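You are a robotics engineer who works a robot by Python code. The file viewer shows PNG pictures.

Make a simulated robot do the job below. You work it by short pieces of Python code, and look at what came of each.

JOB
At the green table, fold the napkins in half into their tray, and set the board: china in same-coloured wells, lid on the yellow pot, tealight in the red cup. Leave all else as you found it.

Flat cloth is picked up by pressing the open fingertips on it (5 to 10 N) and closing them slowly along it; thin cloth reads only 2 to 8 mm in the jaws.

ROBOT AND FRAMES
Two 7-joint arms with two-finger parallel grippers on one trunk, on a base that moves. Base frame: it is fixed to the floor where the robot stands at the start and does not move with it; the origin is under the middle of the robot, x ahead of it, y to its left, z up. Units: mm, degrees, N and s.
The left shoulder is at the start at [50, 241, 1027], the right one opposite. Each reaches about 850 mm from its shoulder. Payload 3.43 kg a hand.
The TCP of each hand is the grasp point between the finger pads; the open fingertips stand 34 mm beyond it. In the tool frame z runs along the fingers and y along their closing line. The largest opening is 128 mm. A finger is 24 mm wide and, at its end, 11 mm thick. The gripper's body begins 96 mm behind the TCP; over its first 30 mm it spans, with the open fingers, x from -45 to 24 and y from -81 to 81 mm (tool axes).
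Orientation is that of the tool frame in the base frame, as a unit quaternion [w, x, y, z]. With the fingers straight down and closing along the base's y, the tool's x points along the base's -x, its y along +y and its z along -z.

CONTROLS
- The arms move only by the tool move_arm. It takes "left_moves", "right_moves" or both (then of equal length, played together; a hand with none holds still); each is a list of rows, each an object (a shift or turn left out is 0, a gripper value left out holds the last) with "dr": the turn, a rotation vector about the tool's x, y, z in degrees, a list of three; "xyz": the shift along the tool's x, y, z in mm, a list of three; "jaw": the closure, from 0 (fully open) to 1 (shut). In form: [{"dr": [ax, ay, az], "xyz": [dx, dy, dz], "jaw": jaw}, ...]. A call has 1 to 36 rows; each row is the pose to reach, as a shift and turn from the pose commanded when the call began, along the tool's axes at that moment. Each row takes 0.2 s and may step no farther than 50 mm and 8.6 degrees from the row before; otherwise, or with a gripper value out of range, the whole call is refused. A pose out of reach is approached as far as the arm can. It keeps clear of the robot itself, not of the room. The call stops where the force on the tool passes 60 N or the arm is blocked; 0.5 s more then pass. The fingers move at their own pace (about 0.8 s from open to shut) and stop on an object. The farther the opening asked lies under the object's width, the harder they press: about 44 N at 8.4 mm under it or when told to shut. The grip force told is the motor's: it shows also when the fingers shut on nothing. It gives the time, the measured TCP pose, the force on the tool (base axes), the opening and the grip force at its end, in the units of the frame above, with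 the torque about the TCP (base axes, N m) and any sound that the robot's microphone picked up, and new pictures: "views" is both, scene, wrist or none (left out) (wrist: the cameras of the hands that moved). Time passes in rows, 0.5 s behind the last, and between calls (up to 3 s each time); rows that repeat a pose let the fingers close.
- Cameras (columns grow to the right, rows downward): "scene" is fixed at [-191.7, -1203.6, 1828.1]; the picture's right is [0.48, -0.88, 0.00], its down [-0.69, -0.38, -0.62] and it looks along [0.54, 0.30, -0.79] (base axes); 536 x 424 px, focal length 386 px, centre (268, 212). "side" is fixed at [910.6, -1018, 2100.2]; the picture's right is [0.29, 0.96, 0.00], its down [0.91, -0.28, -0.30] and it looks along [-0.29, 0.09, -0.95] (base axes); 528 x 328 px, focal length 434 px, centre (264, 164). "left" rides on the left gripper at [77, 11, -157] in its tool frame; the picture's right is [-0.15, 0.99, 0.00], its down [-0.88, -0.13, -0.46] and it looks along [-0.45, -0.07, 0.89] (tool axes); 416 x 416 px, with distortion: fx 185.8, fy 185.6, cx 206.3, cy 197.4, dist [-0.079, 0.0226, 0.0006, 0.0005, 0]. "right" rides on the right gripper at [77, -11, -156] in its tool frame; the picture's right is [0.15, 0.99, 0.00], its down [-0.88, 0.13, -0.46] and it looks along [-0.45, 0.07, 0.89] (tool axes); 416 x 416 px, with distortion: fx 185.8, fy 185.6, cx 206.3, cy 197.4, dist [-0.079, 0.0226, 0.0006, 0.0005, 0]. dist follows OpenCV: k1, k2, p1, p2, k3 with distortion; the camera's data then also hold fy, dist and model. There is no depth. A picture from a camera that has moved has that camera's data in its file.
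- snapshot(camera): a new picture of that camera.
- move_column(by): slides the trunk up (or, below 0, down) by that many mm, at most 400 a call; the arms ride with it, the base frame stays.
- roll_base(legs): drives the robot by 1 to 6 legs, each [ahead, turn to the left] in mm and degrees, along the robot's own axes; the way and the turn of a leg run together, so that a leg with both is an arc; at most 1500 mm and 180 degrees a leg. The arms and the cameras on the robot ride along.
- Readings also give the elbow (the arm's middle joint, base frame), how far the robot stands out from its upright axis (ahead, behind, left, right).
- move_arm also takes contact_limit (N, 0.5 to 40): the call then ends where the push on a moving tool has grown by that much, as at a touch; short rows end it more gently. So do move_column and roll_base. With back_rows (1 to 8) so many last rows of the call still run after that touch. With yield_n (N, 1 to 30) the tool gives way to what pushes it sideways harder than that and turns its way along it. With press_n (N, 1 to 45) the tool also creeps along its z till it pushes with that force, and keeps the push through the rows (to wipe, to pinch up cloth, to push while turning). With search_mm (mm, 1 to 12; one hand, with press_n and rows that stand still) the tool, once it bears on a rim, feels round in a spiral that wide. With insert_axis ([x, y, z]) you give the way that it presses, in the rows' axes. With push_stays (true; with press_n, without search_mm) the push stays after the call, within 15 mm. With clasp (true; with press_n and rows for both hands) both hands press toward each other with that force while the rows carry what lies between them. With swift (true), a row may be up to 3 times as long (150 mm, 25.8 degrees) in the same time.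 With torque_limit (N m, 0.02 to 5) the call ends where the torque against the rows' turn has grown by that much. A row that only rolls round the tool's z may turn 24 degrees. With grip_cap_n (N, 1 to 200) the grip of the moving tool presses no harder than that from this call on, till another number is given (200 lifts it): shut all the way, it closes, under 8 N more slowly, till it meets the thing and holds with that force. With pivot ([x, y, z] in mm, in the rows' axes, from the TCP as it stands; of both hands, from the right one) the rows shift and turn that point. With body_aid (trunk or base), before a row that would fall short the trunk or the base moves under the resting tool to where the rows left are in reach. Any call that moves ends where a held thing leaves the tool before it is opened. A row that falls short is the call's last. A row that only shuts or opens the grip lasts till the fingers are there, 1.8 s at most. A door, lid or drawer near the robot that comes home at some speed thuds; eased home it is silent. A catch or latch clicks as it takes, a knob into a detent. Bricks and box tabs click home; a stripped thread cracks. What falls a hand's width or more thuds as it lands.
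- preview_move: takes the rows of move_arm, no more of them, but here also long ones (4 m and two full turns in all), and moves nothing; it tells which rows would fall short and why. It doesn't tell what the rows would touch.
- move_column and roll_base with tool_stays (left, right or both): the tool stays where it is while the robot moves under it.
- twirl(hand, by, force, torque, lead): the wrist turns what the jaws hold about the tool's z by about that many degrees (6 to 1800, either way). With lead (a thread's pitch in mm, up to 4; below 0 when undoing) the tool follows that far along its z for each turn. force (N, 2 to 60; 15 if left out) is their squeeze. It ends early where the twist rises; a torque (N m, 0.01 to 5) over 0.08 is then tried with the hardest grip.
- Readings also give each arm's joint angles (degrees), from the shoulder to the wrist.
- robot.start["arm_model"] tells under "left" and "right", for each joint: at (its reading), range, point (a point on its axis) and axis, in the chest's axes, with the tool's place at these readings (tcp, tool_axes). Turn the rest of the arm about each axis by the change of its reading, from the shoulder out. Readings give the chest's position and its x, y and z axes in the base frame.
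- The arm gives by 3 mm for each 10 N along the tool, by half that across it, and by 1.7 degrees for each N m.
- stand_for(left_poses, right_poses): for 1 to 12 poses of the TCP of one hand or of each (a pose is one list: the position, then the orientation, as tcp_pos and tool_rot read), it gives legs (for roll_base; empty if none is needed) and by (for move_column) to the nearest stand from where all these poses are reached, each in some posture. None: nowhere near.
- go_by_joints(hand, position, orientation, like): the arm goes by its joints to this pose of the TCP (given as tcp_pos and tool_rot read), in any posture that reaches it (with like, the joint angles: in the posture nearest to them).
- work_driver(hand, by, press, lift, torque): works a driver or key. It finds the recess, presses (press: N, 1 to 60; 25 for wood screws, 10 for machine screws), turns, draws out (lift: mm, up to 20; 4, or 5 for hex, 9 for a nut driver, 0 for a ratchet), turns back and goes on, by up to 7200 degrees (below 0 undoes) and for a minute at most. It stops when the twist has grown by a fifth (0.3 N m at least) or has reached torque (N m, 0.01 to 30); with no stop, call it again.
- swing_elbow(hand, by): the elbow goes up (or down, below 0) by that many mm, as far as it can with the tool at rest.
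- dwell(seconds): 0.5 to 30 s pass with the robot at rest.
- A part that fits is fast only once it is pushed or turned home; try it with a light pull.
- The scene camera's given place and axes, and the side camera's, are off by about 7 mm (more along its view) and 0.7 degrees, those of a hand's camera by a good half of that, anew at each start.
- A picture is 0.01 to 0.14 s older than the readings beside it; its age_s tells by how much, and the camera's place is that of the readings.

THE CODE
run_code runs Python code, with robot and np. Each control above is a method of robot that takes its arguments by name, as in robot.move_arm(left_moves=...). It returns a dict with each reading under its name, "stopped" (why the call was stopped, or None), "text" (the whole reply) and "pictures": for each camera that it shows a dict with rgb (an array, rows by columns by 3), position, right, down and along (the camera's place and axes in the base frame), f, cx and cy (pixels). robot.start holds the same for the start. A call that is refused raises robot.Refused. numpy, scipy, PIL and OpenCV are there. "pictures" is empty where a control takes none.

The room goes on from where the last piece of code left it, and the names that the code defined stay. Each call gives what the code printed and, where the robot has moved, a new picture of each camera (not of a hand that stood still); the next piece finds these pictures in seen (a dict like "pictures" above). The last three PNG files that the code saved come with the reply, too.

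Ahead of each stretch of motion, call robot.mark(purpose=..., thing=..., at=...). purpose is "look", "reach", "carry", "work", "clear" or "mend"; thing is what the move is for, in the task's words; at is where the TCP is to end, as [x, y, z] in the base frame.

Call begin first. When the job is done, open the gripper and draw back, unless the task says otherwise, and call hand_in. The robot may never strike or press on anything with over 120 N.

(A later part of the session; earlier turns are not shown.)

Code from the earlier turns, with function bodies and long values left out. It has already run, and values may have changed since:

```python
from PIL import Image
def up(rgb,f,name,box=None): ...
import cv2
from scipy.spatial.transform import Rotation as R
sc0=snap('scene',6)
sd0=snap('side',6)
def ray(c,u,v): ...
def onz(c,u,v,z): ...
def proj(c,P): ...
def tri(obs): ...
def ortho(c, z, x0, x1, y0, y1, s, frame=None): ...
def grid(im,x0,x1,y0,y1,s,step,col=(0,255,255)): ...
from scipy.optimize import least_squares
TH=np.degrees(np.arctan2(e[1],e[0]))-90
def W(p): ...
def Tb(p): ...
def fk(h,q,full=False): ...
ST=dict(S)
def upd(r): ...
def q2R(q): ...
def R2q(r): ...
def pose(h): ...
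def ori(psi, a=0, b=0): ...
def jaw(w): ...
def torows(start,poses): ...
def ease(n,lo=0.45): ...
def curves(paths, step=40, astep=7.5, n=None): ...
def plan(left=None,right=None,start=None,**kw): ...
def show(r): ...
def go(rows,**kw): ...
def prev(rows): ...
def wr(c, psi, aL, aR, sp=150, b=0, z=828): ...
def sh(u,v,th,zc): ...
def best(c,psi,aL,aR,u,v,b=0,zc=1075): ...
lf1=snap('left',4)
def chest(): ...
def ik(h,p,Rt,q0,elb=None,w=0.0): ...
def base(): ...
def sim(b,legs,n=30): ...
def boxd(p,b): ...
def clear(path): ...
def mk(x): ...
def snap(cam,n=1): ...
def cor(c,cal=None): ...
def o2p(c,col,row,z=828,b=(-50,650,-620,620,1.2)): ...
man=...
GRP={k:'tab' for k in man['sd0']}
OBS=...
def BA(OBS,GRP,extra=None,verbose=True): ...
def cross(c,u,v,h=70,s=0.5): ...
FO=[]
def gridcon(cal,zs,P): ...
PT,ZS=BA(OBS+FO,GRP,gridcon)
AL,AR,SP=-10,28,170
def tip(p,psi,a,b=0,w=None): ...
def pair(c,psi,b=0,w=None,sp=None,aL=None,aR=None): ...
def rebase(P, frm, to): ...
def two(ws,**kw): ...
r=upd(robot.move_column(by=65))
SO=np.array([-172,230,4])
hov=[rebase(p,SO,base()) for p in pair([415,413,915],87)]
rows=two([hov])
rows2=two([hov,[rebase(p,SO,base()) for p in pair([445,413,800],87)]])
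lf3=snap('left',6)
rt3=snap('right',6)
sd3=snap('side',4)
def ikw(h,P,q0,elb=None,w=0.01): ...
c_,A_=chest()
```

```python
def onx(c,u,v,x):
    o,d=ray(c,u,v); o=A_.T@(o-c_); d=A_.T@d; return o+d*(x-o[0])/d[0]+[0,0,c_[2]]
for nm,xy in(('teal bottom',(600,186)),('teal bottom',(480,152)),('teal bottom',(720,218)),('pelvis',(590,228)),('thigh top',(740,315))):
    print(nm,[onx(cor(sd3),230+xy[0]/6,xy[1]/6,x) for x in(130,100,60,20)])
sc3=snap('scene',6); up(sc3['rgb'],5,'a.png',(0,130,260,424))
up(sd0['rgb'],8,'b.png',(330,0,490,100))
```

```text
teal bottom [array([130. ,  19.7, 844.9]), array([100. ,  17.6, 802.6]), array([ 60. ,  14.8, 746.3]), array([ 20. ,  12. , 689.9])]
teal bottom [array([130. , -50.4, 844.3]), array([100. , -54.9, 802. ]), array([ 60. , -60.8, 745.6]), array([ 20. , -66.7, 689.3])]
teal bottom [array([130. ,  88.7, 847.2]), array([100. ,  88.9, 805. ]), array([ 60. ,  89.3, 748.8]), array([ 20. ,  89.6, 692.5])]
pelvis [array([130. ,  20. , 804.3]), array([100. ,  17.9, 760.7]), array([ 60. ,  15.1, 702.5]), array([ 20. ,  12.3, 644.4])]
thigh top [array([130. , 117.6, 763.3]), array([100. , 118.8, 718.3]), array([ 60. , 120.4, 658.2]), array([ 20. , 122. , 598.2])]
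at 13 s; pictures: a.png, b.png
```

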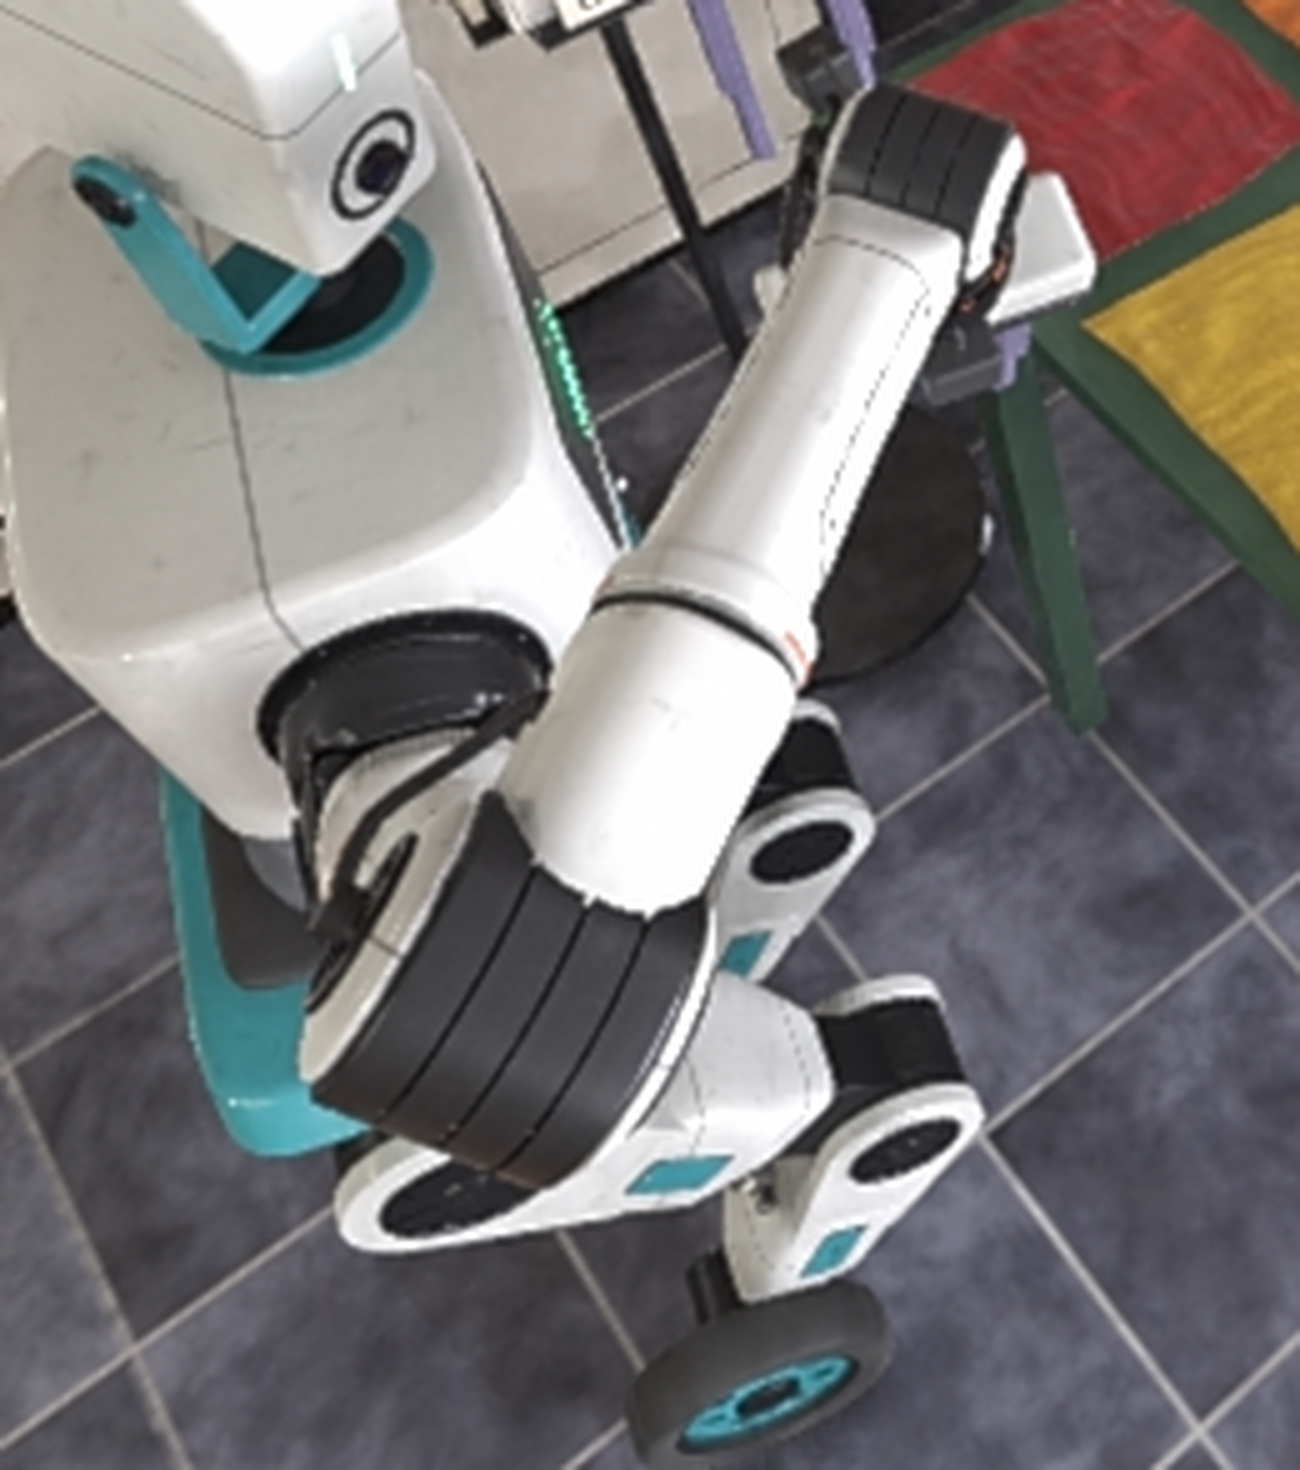

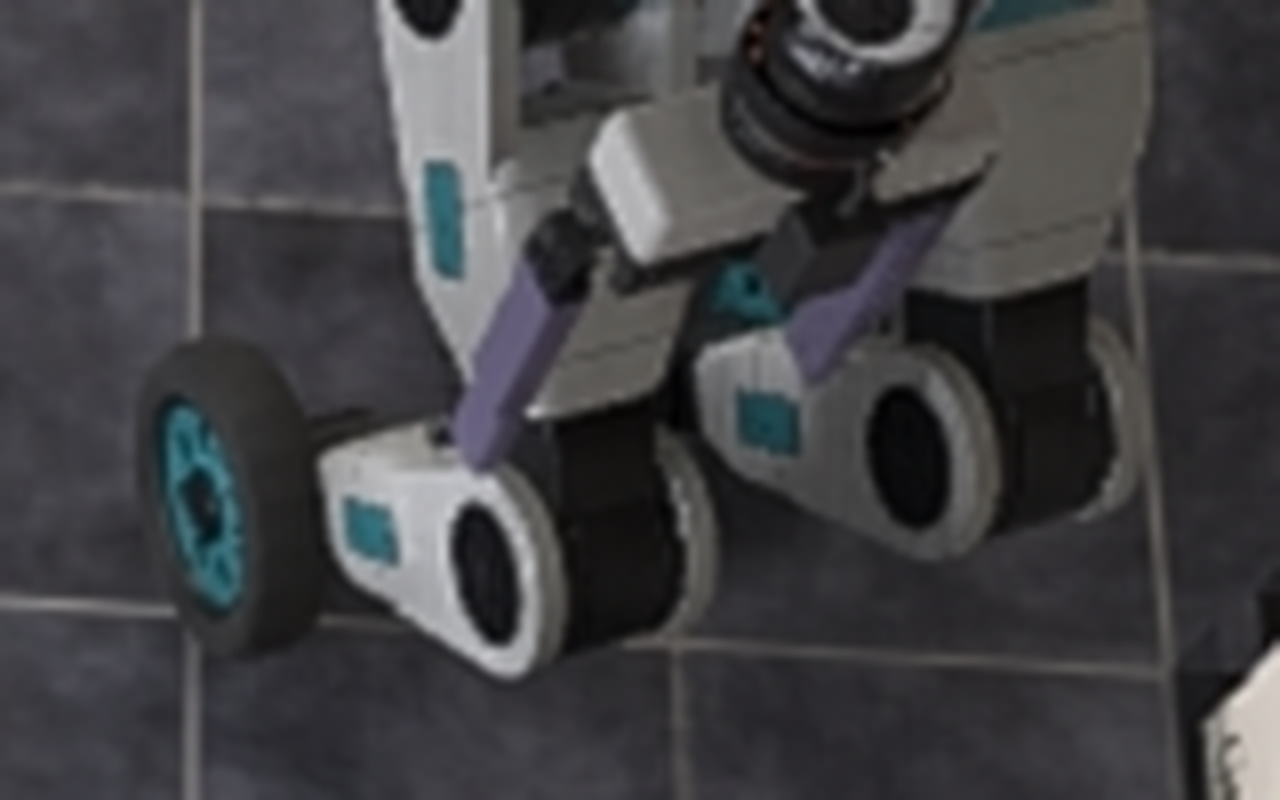

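```python
SO=np.array([-152,180,5])
hov=[rebase(p,SO,base()) for p in pair([425,413,910],87)]
q,e,el=ikw('right',hov[1],[110,0,-110,40,-50,80,-70],[300,-400,200]); print(q,e,el)
rows=plan(left=[hov[0]]); pr=prev(rows)
assert 'every row' in pr['text'] and e<1
robot.mark(purpose='reach',thing='orange napkin',at=[float(x) for x in hov[0][0]])
r=go(rows)
robot.mark(purpose='reach',thing='orange napkin',at=[float(x) for x in hov[1][0]])
try:
    r=upd(robot.go_by_joints(hand='right',position=[float(x) for x in hov[1][0]],orientation=R2q(hov[1][1]),like=[float(x) for x in q])); show(r)
except robot.Refused as ex: print('refused',ex)
```

```text
[ 110.9    0.1 -121.5   54.4  -34.6   57.8  -44.7] 0.0 [ 343.4 -224.6  101. ]
10 rows: every row is in reach
t 15.6 stopped: None
  left T [211.4 325.3 943.4] F [0.1, -0.3, 0.3] w 49.7 g 0.0 q [113.6, 21.1, -124.2, 55.7, -66.9, 86.8, -71.1] elb [ -39.9  470.5 1200. ]
  right T [-169.4   42.  1115.5] F [-2.3, -2.7, -0.2] w 49.7 g 0.0 q [-12.8, 137.5, 47.5, 117.0, -21.6, 69.0, -40.8] elb [-440.8 -227.5 1322. ]
  base T [-440.7  227.2] -14.7 chest [33.2, -492.6, 1092.5] out [670.0, 280.0, 410.0, 510.0]
t 20.8 stopped: None
  left T [211.4 325.2 943.7] F [0.7, -0.3, -0.4] w 49.7 g 0.1 q [113.8, 21.1, -124.3, 56.0, -66.8, 86.6, -70.9] elb [ -40.3  471.5 1201. ]
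  right T [142.9 159.3 940.4] F [0.0, -3.2, -1.2] w 49.7 g 0.1 q [109.7, 0.7, -118.6, 54.0, -38.0, 58.8, -43.4] elb [-165.   -80.4 1187. ]
  base T [-440.7  227.2] -14.7 chest [33.3, -492.6, 1092.1] out [670.0, 280.0, 410.0, 300.0]
at 21 s; pictures: scene, right, left, side
```

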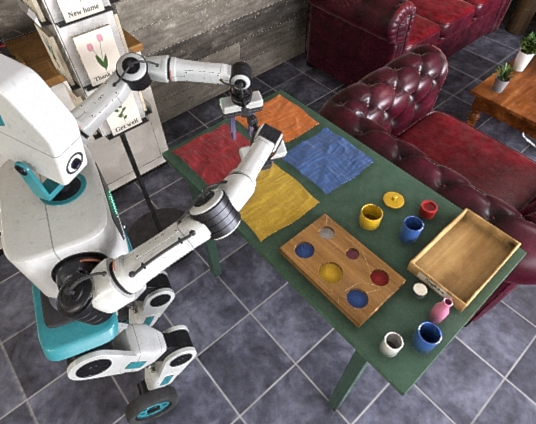

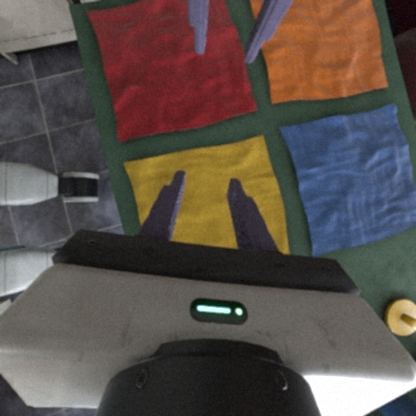

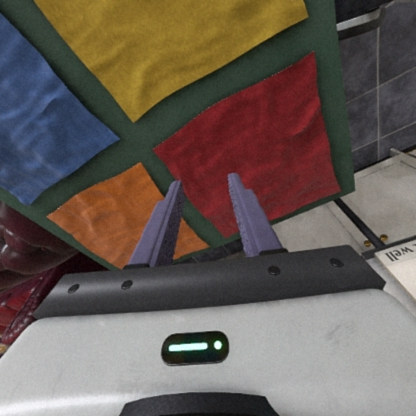

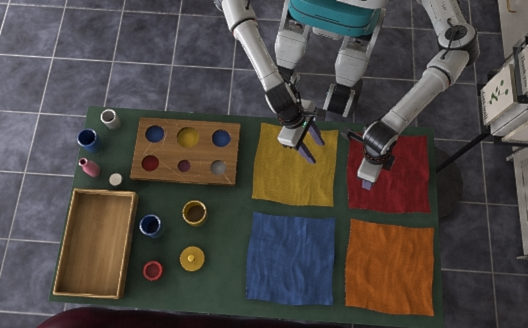

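```python
lf4=snap('left',5); rt4=snap('right',5); sd4=snap('side',5); sc4=snap('scene',5)
def drive_to(tgt,mk,x0,do=True,**kw):
    s=least_squares(lambda x:np.r_[(sim(base(),mk(x))[-1]-tgt)*[1,1,10],(np.array(x)-x0)*1e-3],x0); legs=[[round(float(a),1),round(float(b),1)] for a,b in mk(s.x)]
    path=sim(base(),legs); print(legs,path[-1],clear(path)); return legs,path
KNEE=[(195,85),(195,140),(195,182),(140,195),(40,240),(-60,270)]; KNEE+=[(x,-y) for x,y in KNEE]
LEGL=(20,75,398,450); LEGR=(20,75,-450,-398)
legs,path=drive_to(SO,lambda x:[[x[0],x[1]],[140,x[2]]],[150,0,20])
cl=clear(path); assert cl['knee']>15 and cl['rack']>25
robot.mark(purpose='reach',thing='orange napkin',at=[float(x) for x in pair([425,413,910],87)[0][0]])
r=upd(robot.roll_base(legs=legs)); show(r)
```

```text
[[154.2, 1.4], [140.0, 18.2]] [-152.1  179.9    4.9] {'rack': 104, 'torso': 0, 'knee': 20}
t 23.6 stopped: None
  left T [425.6 487.1 943.7] F [-0.8, 0.3, -0.5] w 49.7 g 0.0 q [114.0, 21.3, -124.3, 56.7, -67.1, 86.3, -70.4] elb [ 139.2  542.6 1202. ]
  right T [416.1 307.9 940.2] F [-0.5, -1.5, -1.9] w 49.7 g 0.0 q [109.6, 0.8, -118.6, 54.1, -38.0, 58.7, -43.5] elb [ 205.7  -20.3 1187. ]
  base T [-155.5  179.6] 4.2 chest [281.6, -637.2, 1092.1] out [670.0, 280.0, 410.0, 300.0]
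at 24 s; pictures: scene, right, left, side
```

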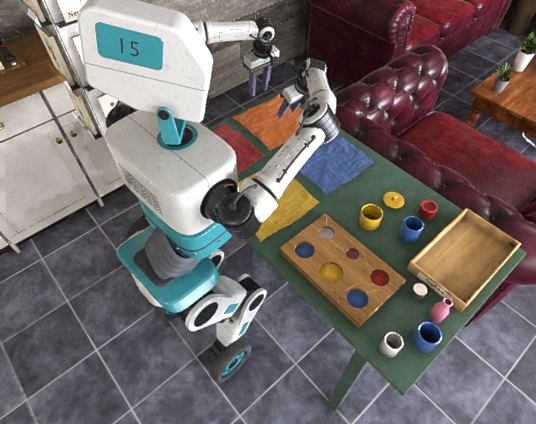

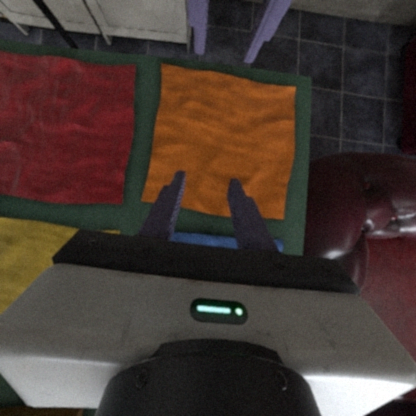

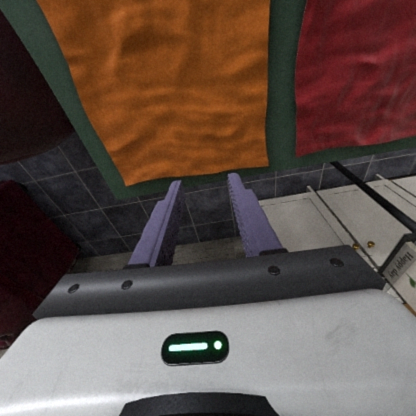

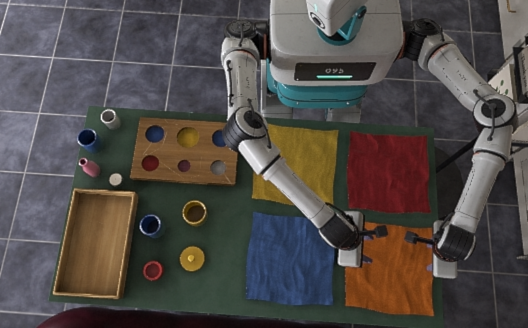

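```python
lf5=snap('left',5); rt5=snap('right',5); sd5=snap('side',4)
def feat(im,k):
    f=im.astype(float)+4; s=f.sum(2)
    return {'ora':(f[...,0]-f[...,1]),'red':(f[...,0]-f[...,1]),'yel':(f[...,0]-f[...,2]),'blu':(f[...,2]-f[...,1])}[k]
def corner(c,k,z,h=30,s=2):
    p=Tb(PT[k]); b=(p[0]-h,p[0]+h,p[1]-h,p[1]+h,s); im=ortho(cor(c),z,*b,frame=W)
    su=-1 if k[3]=='F' else 1; sv=-1 if k[4]=='L' else 1   # way into the napkin
    if (im.sum(2)==0).mean()>0.1: return None,im
    g=feat(im,k[:3]); U=b[1]-(np.arange(g.shape[0])+.5)/s; V=b[3]-(np.arange(g.shape[1])+.5)/s
    du=((U-p[0])*su)[:,None]+0*g; dv=((V-p[1])*sv)[None,:]+0*g
    mi=(du>10)&(dv>10); mo=((du<-8)&(du>-18)&(dv>5))|((dv<-8)&(dv>-18)&(du>5))
    gi,go_=np.median(g[mi]),np.median(g[mo]); col=im[mo].astype(float)
    if gi-go_<20 or np.percentile(g[mi],3)<go_+0.55*(gi-go_) or (col[:,1]>col[:,0]+3).mean()<0.9: return None,im
    a=np.clip((g-go_)/(gi-go_),0,1); a=np.clip((a-0.25)/0.5,0,1)
    mu=np.abs(du[:,0])<=11; mv=np.abs(dv[0])<=11
    xs=[];ys=[]
    for j in np.where((dv[0]>8)&(dv[0]<24))[0]: xs.append((dv[0,j],du[mu,0].max()+.25-a[mu,j].sum()/s))
    for i in np.where((du[:,0]>8)&(du[:,0]<24))[0]: ys.append((du[i,0],dv[0,mv].max()+.25-a[i,mv].sum()/s))
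    l1=np.polyfit(*np.array(xs).T,1); l2=np.polyfit(*np.array(ys).T,1)
    uu=(l1[1]+l1[0]*l2[1])/(1-l1[0]*l2[0]); vv=l2[1]+l2[0]*uu
    if abs(l1[0])>.35 or abs(l2[0])>.35: return None,im
    P=np.array([p[0]+su*uu,p[1]+sv*vv,z]); im=im.copy(); cv2.circle(im,(int((b[3]-P[1])*s),int((b[1]-P[0])*s)),2,(255,255,255),-1)
    return proj(cor(c),W(P))[0],im
CN=('sc0','sd0','lf2','rt2','lf3','rt3','lf4','rt4','lf5','rt5'); KS=list(man['sd0'])
for it in range(2):
    CO=[];tiles=[]
    for cn in CN:
        c=globals()[cn]; row=[]
        for k in KS:
            uv,im=corner(c,k,ZS['tab']); row.append(cv2.resize(im if uv is not None else im//3,(96,96)))
            if uv is not None: CO.append((c,k,uv,0.4))
        tiles.append(np.hstack(row))
    OTH=[o for o in OBS if o[1] not in KS]
    FO=[o for o in FO if np.abs(proj(cor(o[0]),PT[o[1]])[0]-o[2]).max()<1.2] if it==0 and False else [o for o in FO if o[1] in PT and np.abs(proj(cor(o[0]),PT[o[1]])[0]-o[2]).max()<1.2]
    PT2,ZS=BA(CO+OTH+FO,GRP,gridcon,verbose=it==1); PT.update(PT2)
Image.fromarray(np.vstack(tiles)).save('a.png')
for k in KS: print(k,Tb(PT[k]))
```

```text
scene 35 rms px 0.22 max 0.73 trayNR
side 34 rms px 0.28 max 1.18 trayNR
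left 14 rms px 0.20 max 0.43 f-1_-1
right 14 rms px 0.22 max 0.41 f-1_2
left 10 rms px 0.13 max 0.28 oraNR
right 9 rms px 0.12 max 0.24 bluNR
left 9 rms px 0.18 max 0.45 oraNR
right 8 rms px 0.17 max 0.37 bluFL
left 2 rms px 0.29 max 0.55 oraFL
right 4 rms px 0.18 max 0.39 oraFL
left 9 rms px 0.34 max 0.69 f1_-1
right 10 rms px 0.26 max 0.56 f-1_2
left 8 rms px 0.24 max 0.51 f-2_0
right 7 rms px 0.24 max 0.42 f-3_3
{'scene': [3.4, 1.65, 3.3, -0.62, 0.02, 0.62], 'side': [-1.51, 2.45, -0.48, -0.13, 0.13, -0.34], 'left': [-1.16, -5.55, 1.44, -0.03, 0.32, -0.28], 'right': [-1.29, -1.17, -9.78, 0.3, 0.09, -0.31]} {'brd': np.float64(825.0), 'tab': np.float64(803.6), 'top': np.float64(793.9), 'tray': np.float64(836.9)}
oraFL [578.1 533.8 803.7]
oraFR [566.7 281.1 803.6]
oraNR [312.7 294.6 802.8]
oraNL [324.9 545.5 803.7]
bluFL [569.3 246.8 808. ]
bluFR [566.9  -2.3 803.6]
bluNR [313.5   1.3 803.8]
bluNL [313.2 249.2 803.3]
redFL [280.7 538.1 803.3]
redFR [283.8 288.1 804.1]
redNR [ 29.7 288.  803.1]
redNL [ 27.6 536.9 804.3]
yelFL [280.3 242.3 802.5]
yelFR [273.8  -7.  804.1]
yelNR [ 19.7   4.3 803.2]
yelNL [ 29.1 252.8 803.6]
at 24 s; pictures: a.png
```

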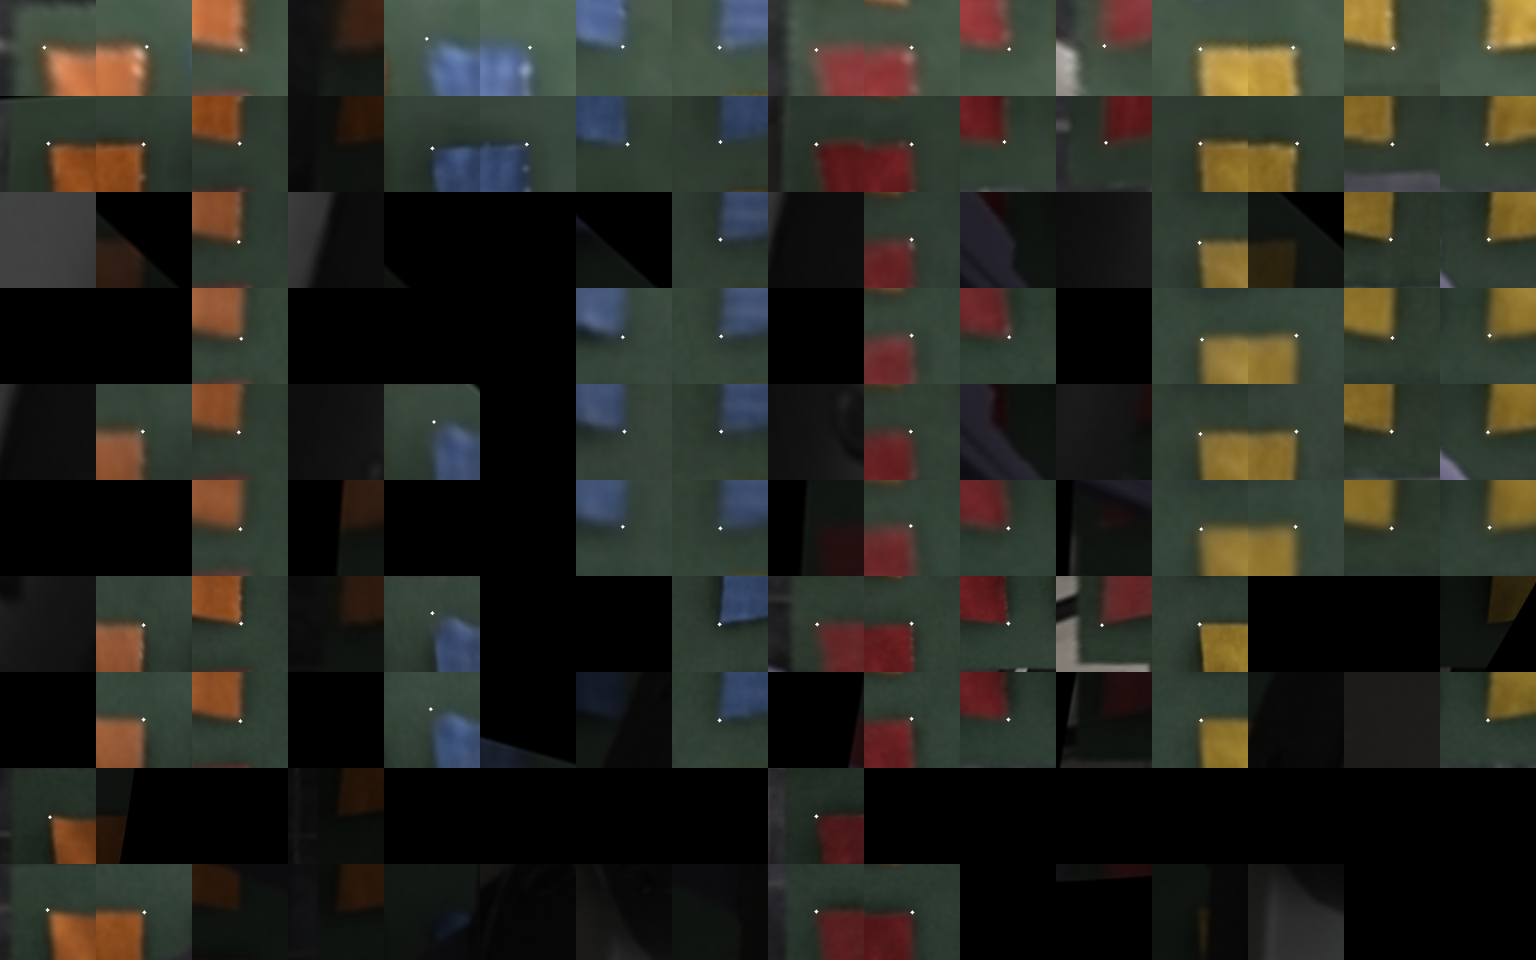

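```python
ZC=803.
def outline(c,k):
    ps=np.array([Tb(PT[k+s]) for s in('FL','FR','NR','NL')]); b=(ps[:,0].min()-16,ps[:,0].max()+16,ps[:,1].min()-16,ps[:,1].max()+16,2)
    im=ortho(cor(c),ZC,*b,frame=W); g=cv2.GaussianBlur(feat(im,k),(0,0),1); th=(np.median(g[100:-100,100:-100])+np.median(g[:8]))/2
    m=(g>th).astype(np.uint8); n,lab=cv2.connectedComponents(m); m=lab==lab[m.shape[0]//2,m.shape[1]//2]
    U=b[1]-(np.arange(m.shape[0])+.5)/2; V=b[3]-(np.arange(m.shape[1])+.5)/2
    vc=ps[:,1].mean(); uc=ps[:,0].mean(); o={}
    for dv in(110,85,40,0,-40,-85,-110):
        j=np.argmin(abs(V-vc-dv)); uu=U[m[:,j]]; o[dv]=(round((uu.max()+uu.min())/2,1),round(uu.max()-uu.min(),1))
    i=np.argmin(abs(U-uc)); vv=V[m[i]]
    print(k,'centre',round(uc,1),round(vc,1),'v mid',round((vv.max()+vv.min())/2,1),round(vv.max()-vv.min(),1),{a:(float(x),float(y)) for a,(x,y) in o.items()})
for k in('ora','blu','red','yel'): outline(sd0,k); outline(sc0,k)
def drawtips(c,f=4,box=(130,140,290,260),w=None):
    im=np.array(up(c['rgb'],f,'tmp.png',box)); p,r=c['tool']; w=w or c['w']
    for sy in(-1,1):
        for cc,col in((c,(0,255,255)),(cor(c),(255,255,0))):
            P=[p+r.apply([x,sy*(w/2+t),34]) for x,t in((-12,0),(12,0),(12,11),(-12,11))]
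            uv=(proj(cc,P)-box[:2])*f; cv2.polylines(im,[np.round(uv).astype(np.int32)],True,col,1)
    return im
import os
a=np.hstack([drawtips(lf5,5),drawtips(rt5,5)]); os.remove('tmp.png'); Image.fromarray(a).save('a.png')
b=(280,620,240,580,2.2)
Image.fromarray(np.hstack([grid(ortho(cor(c),ZC,*b,frame=W),*b,50) for c in(lf5,rt5)])).save('b.png')
```

```text
ora centre 445.6 413.7 v mid 409.5 255.5 {110: (452.4, 250.0), 85: (452.4, 246.0), 40: (452.6, 249.5), 0: (452.1, 254.5), -40: (449.4, 251.0), -85: (443.1, 249.5), -110: (440.4, 252.0)}
ora centre 445.6 413.7 v mid 410.2 258.0 {110: (450.9, 251.0), 85: (451.1, 246.5), 40: (452.6, 250.5), 0: (451.4, 258.0), -40: (450.1, 251.5), -85: (443.1, 251.5), -110: (440.4, 254.0)}
blu centre 440.7 123.8 v mid 120.5 256.0 {110: (442.5, 251.0), 85: (444.3, 246.5), 40: (446.0, 251.0), 0: (447.3, 253.5), -40: (445.5, 249.0), -85: (442.5, 248.0), -110: (440.5, 251.0)}
blu centre 440.7 123.8 v mid 121.2 258.5 {110: (443.8, 256.5), 85: (444.0, 247.0), 40: (449.5, 253.0), 0: (446.3, 254.5), -40: (445.3, 247.5), -85: (444.3, 248.5), -110: (442.5, 253.0)}
red centre 155.5 412.8 v mid 410.1 255.5 {110: (155.8, 250.5), 85: (157.1, 246.0), 40: (161.6, 250.0), 0: (161.8, 253.5), -40: (162.1, 247.0), -85: (159.1, 247.0), -110: (157.1, 250.0)}
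red centre 155.5 412.8 v mid 411.4 259.0 {110: (156.1, 249.0), 85: (159.3, 245.5), 40: (163.1, 251.0), 0: (162.1, 254.0), -40: (160.8, 248.5), -85: (158.8, 247.5), -110: (157.3, 251.5)}
yel centre 150.7 123.1 v mid 119.8 253.5 {110: (156.6, 249.0), 85: (158.3, 246.5), 40: (157.8, 249.5), 0: (157.8, 254.5), -40: (154.8, 250.5), -85: (149.8, 249.5), -110: (147.1, 252.0)}
yel centre 150.7 123.1 v mid 119.3 254.5 {110: (155.1, 250.0), 85: (157.1, 247.0), 40: (157.8, 249.5), 0: (156.8, 253.5), -40: (155.3, 250.5), -85: (150.3, 248.5), -110: (147.6, 252.0)}
at 24 s; pictures: a.png, b.png
```

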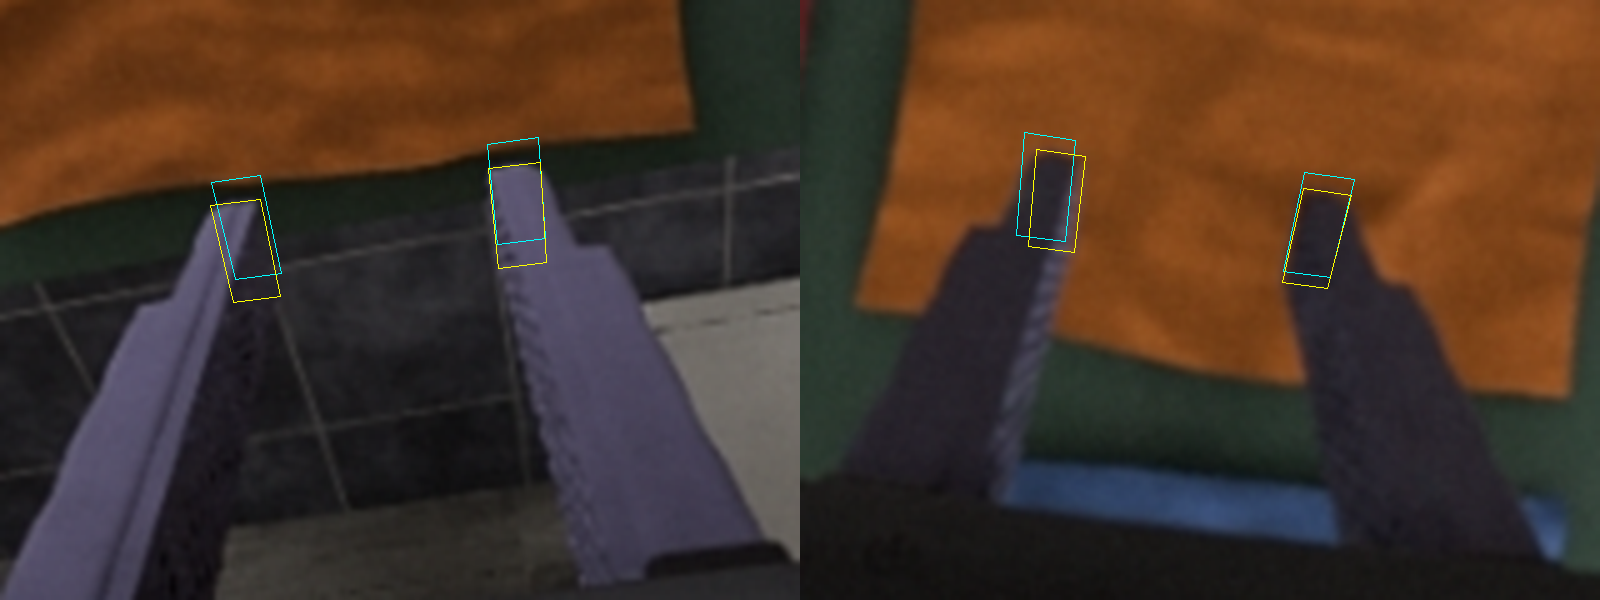

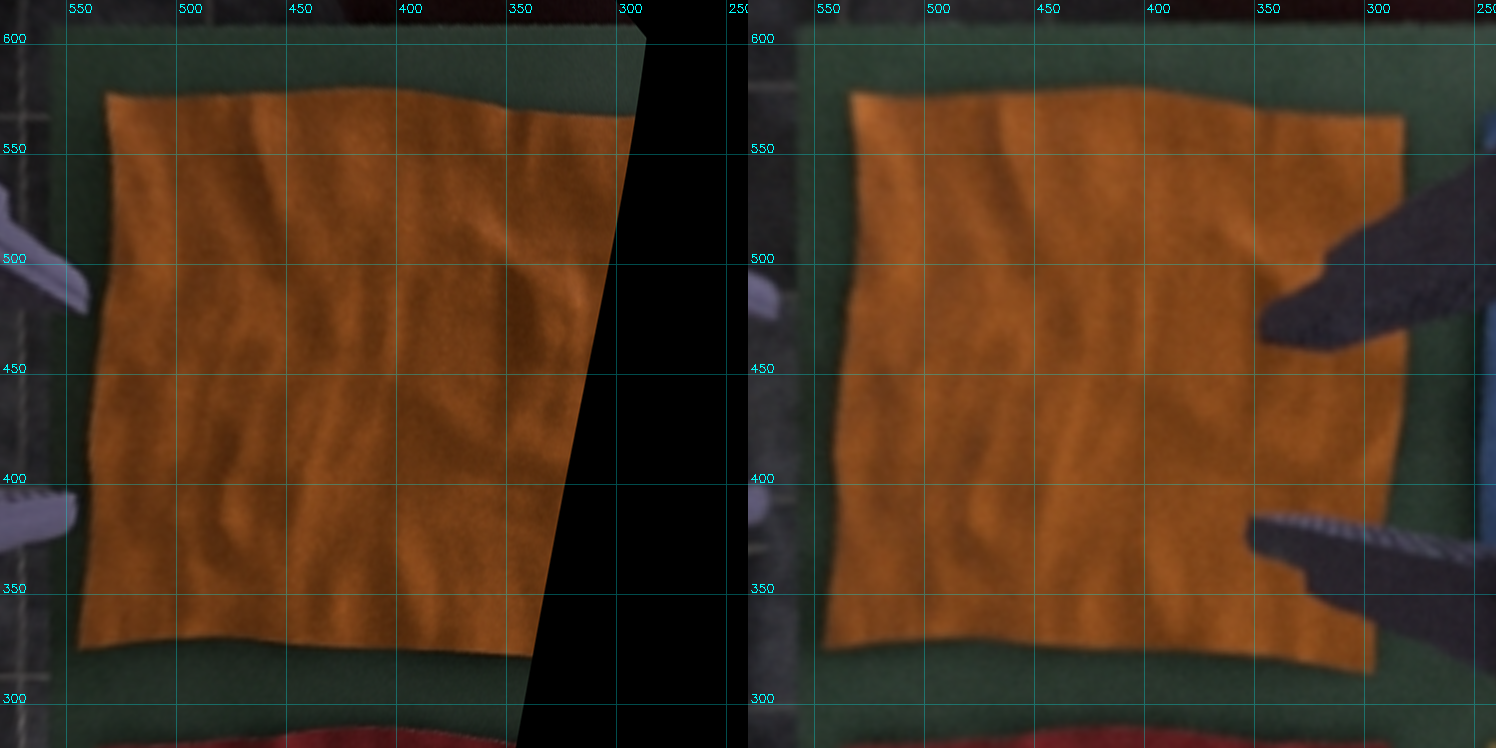

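```python
def tip(p,psi,a,b=0,w=None):
    # p: table frame; z is that of the fingertip's lowest corner
    r=ori(psi+TH,a,b); return (W(p)+[0,0,12*abs(np.sin(np.radians(a)))]-34*r.apply([0,0,1]),r,None if w is None else jaw(w))
def napkin(k):
    ps=np.array([Tb(PT[k+s]) for s in('FL','FR','NR','NL')]); d=ps[0]-ps[1]+ps[3]-ps[2]
    return ps[:,:2].mean(0)+[2.5,-1.5],np.degrees(np.arctan2(d[1],d[0]))
nc,npsi=napkin('ora'); print(nc,npsi)
ws=[pair([nc[0]-3,nc[1],845],npsi),pair([*nc,ZC+5],npsi)]
rows=two(ws,step=25); pr=prev(rows); assert 'every row' in pr['text']
robot.mark(purpose='reach',thing='orange napkin',at=[float(x) for x in ws[-1][0][0]])
r=go(rows)
def still(n,j=None): return [{'xyz':[0,0,0],**({} if j is None else {'jaw':j})} for _ in range(n)]
def lowz(h):
    p,r_=pose(h); w=ST[h+'_gripper_width']
    return min((p+r_.apply([x,y,34]))[2] for x in(-12,12) for y in(-w/2-5,w/2+5))
print(lowz('left'),lowz('right'))
```

```text
[448.1 412.2] 87.30786326929855
6 rows: every row is in reach
t 25.4 stopped: None
  left T [452.2 492.1 842.9] F [0.1, -1.0, 1.1] w 49.7 g 0.1 q [100.9, 17.0, -124.6, 46.0, -69.8, 78.8, -73.2] elb [ 165.   522.4 1138. ]
  right T [443.8 311.4 843.4] F [-0.6, -2.0, -2.9] w 49.7 g 0.1 q [95.6, -4.5, -118.6, 39.4, -40.6, 57.6, -52.9] elb [ 215.     8.9 1112. ]
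  base T [-155.2  179.6] 4.3 chest [282.0, -637.3, 1092.1] out [700.0, 280.0, 390.0, 300.0]
807.2437324302964 807.7096027740859
at 25 s; pictures: scene, right, left, side
```

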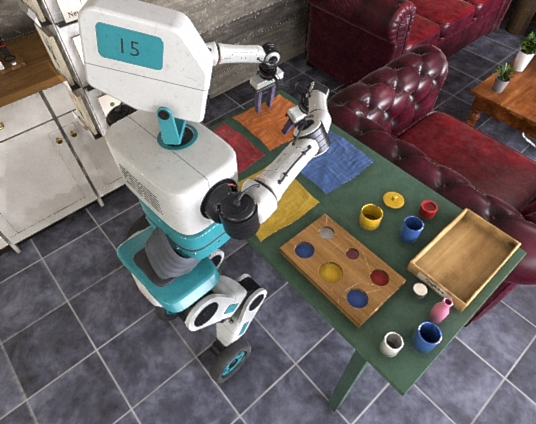

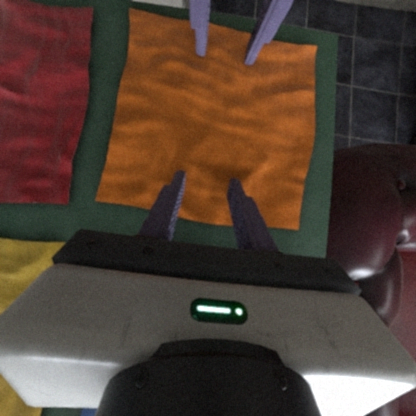

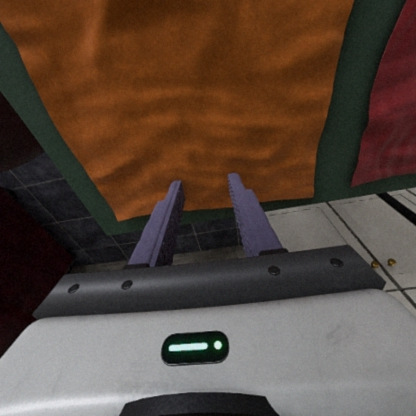

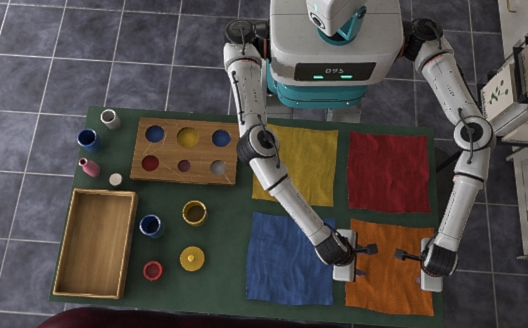

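```python
lf6=snap('left',4); rt6=snap('right',4)
robot.mark(purpose='reach',thing='orange napkin',at=[float(x) for x in pair([*nc,ZC],npsi)[0][0]])
r=go(dict(left_moves=still(6),right_moves=still(6)),press_n=8)
print(lowz('left'),lowz('right'),ST['left_moment'],ST['right_moment'])
```

```text
t 26.9 stopped: None
  left T [451.9 492.7 835.8] F [-0.5, -1.2, 6.5] w 49.7 g 0.0 q [100.0, 17.1, -124.5, 45.6, -70.0, 78.1, -73.3] elb [ 165.9  522.8 1133. ]
  right T [444.4 315.6 836.5] F [-2.0, -7.0, 4.1] w 49.7 g 0.0 q [94.1, -6.2, -118.6, 36.5, -40.9, 58.1, -53.4] elb [ 213.7   18.  1105. ]
  base T [-155.2  179.6] 4.2 chest [280.6, -637.6, 1092.3] out [700.0, 280.0, 390.0, 300.0]
800.236859289292 800.8332041391459 [-0.4, -0.04, -0.08] [0.48, 0.27, 0.34]
at 27 s; pictures: scene, right, left, side
```

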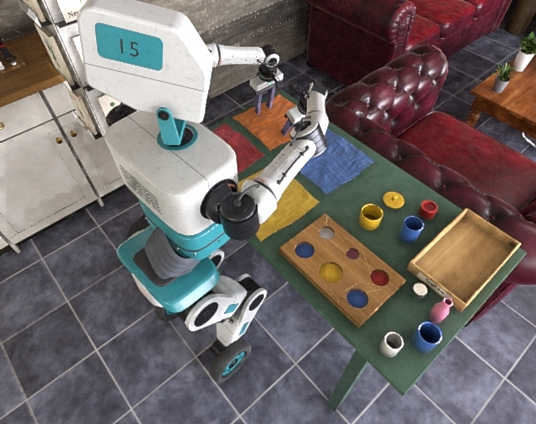

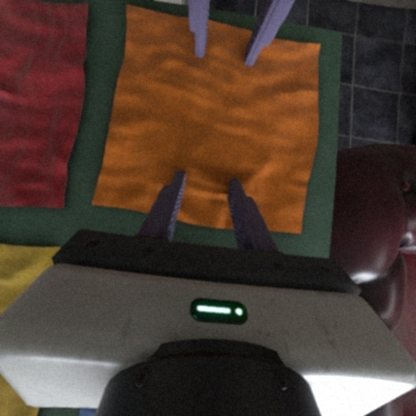

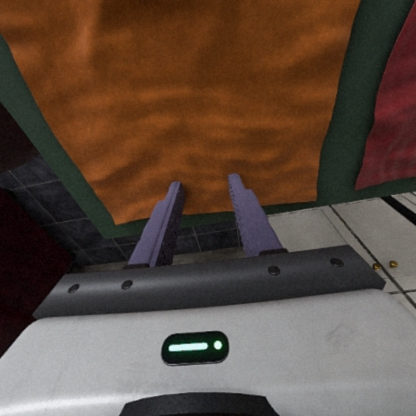

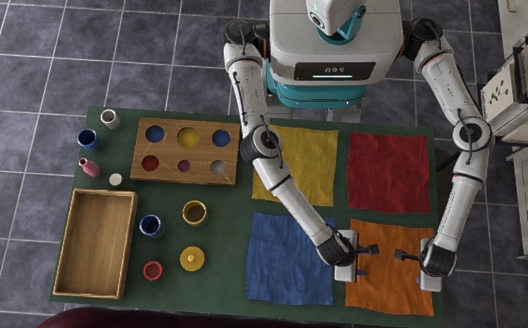

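```python
robot.mark(purpose='work',thing='orange napkin',at=[float(x) for x in ST['left_tcp_pos']])
cl=[{'xyz':[0,0,0],'jaw':jaw(w)} for w in(44,38,32,26,20,14,7,0,0)]
r=go(dict(left_moves=cl,right_moves=cl),press_n=8)
print(lowz('left'),lowz('right'))
a=snap('left',2);b_=snap('right',2)
Image.fromarray(np.hstack([np.array(up(a['rgb'],2,'a.png')),np.array(up(b_['rgb'],2,'a.png'))])).save('a.png')
```

```text
t 29.3 stopped: None
  left T [452.1 493.1 835.7] F [0.2, -0.9, 7.1] w 6.5 g 29.5 q [100.1, 17.3, -124.5, 46.1, -70.2, 77.7, -72.9] elb [ 165.5  523.8 1134. ]
  right T [443.2 318.2 836.5] F [-2.9, -4.4, 6.3] w 1.9 g 41.1 q [94.2, -6.0, -118.5, 37.3, -41.1, 57.3, -53.2] elb [ 214.    17.1 1105. ]
  base T [-155.2  179.6] 4.3 chest [280.6, -637.2, 1092.2] out [700.0, 280.0, 390.0, 300.0]
800.0898325615107 800.8485174226824
at 29 s; pictures: scene, right, left, side, a.png
```

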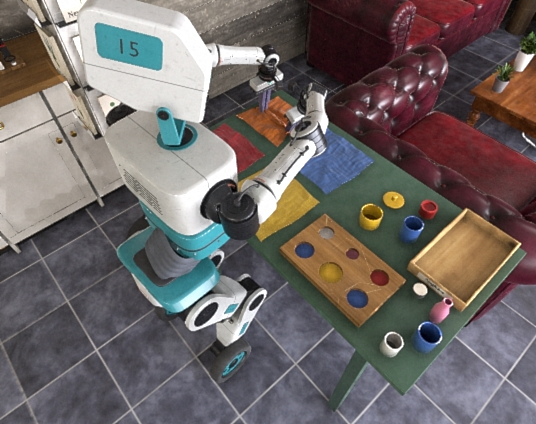

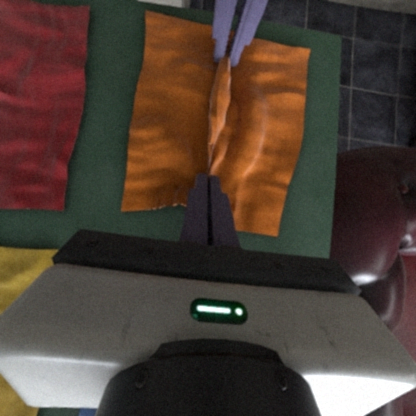

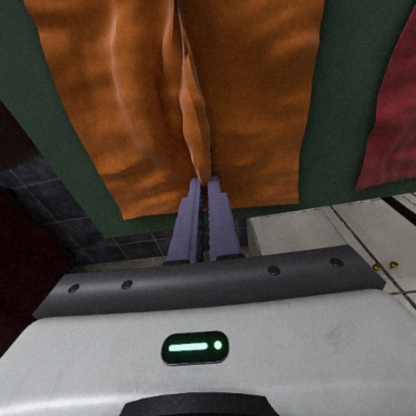

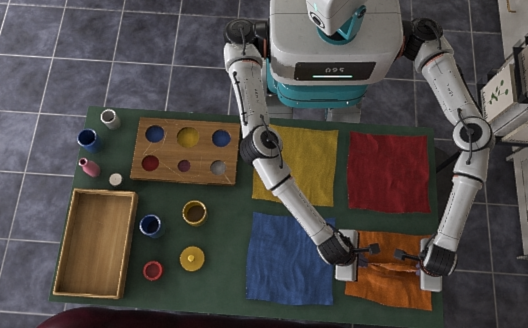

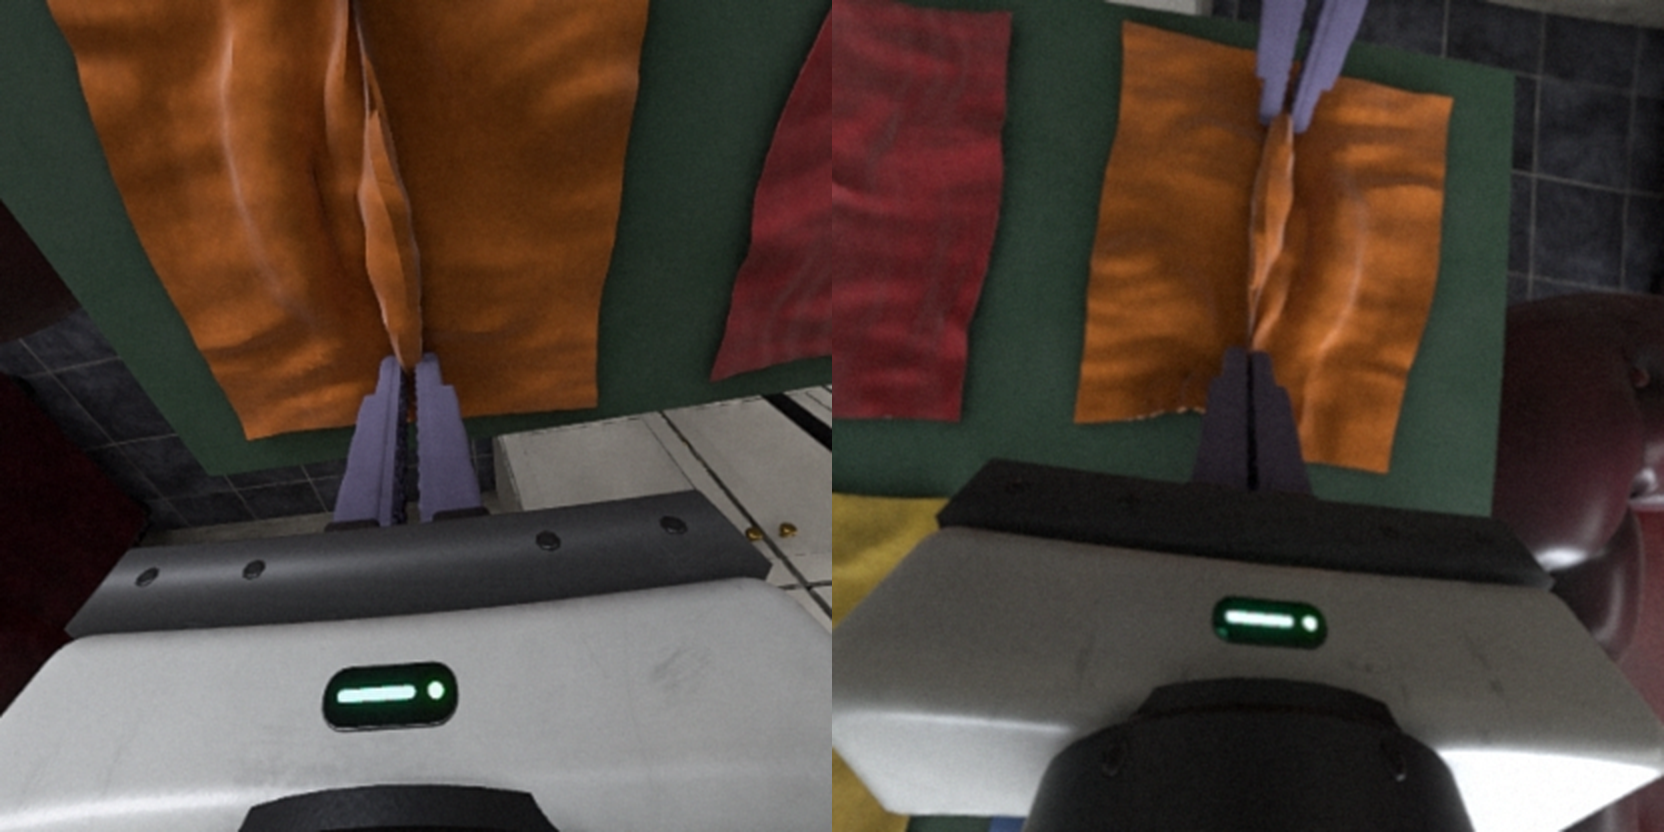

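```python
def tipof(h):
    p,r_=pose(h); return Tb(p+r_.apply([0,0,34]))
c=snap('right',2); s_=snap('side',3)
b=(280,620,240,580,2.0)
im1=np.hstack([grid(ortho(cor(c_),ZC,*b,frame=W),*b,50) for c_ in(c,s_)]); Image.fromarray(im1).save('a.png')
tl,tr=tipof('left'),tipof('right'); print(tl,tr); SPn=np.linalg.norm((tl-tr)[:2]); cc=(tl+tr)/2; ps=np.degrees(np.arctan2(*(tl-tr)[[1,0]])); print(SPn,ps)
ws=[pair([cc[0],cc[1],860],ps,sp=SPn),pair([cc[0]-8,cc[1]-3,925],ps,sp=SPn),pair([cc[0]-40,cc[1]-25,975],ps,sp=SPn)]
rows=two(ws,step=20); pr=prev(rows); assert 'every row' in pr['text']
robot.mark(purpose='work',thing='orange napkin',at=[float(x) for x in ws[-1][0][0]])
r=go(rows)
a=snap('scene',3); up(a['rgb'],6,'b.png',(190,20,400,200))
```

```text
[452.5 498.9 802.2] [444.  334.3 806.6]
164.84705822146515 87.0242492038671
10 rows: every row is in reach
t 31.7 stopped: None
  left T [ 413.4  468.1 1006.1] F [-0.3, 0.1, 0.2] w 5.9 g 27.3 q [119.3, 19.6, -121.5, 55.8, -65.5, 93.8, -69.5] elb [ 131.   533.1 1228. ]
  right T [ 405.   293.8 1005.6] F [0.9, -4.0, -2.6] w 1.9 g 41.4 q [115.9, 3.6, -115.2, 56.1, -37.8, 65.3, -41.3] elb [ 194.7  -36.2 1219. ]
  base T [-155.2  179.6] 4.3 chest [282.2, -637.4, 1091.4] out [660.0, 280.0, 400.0, 320.0]
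at 33 s; pictures: scene, right, left, side, a.png, b.png
```

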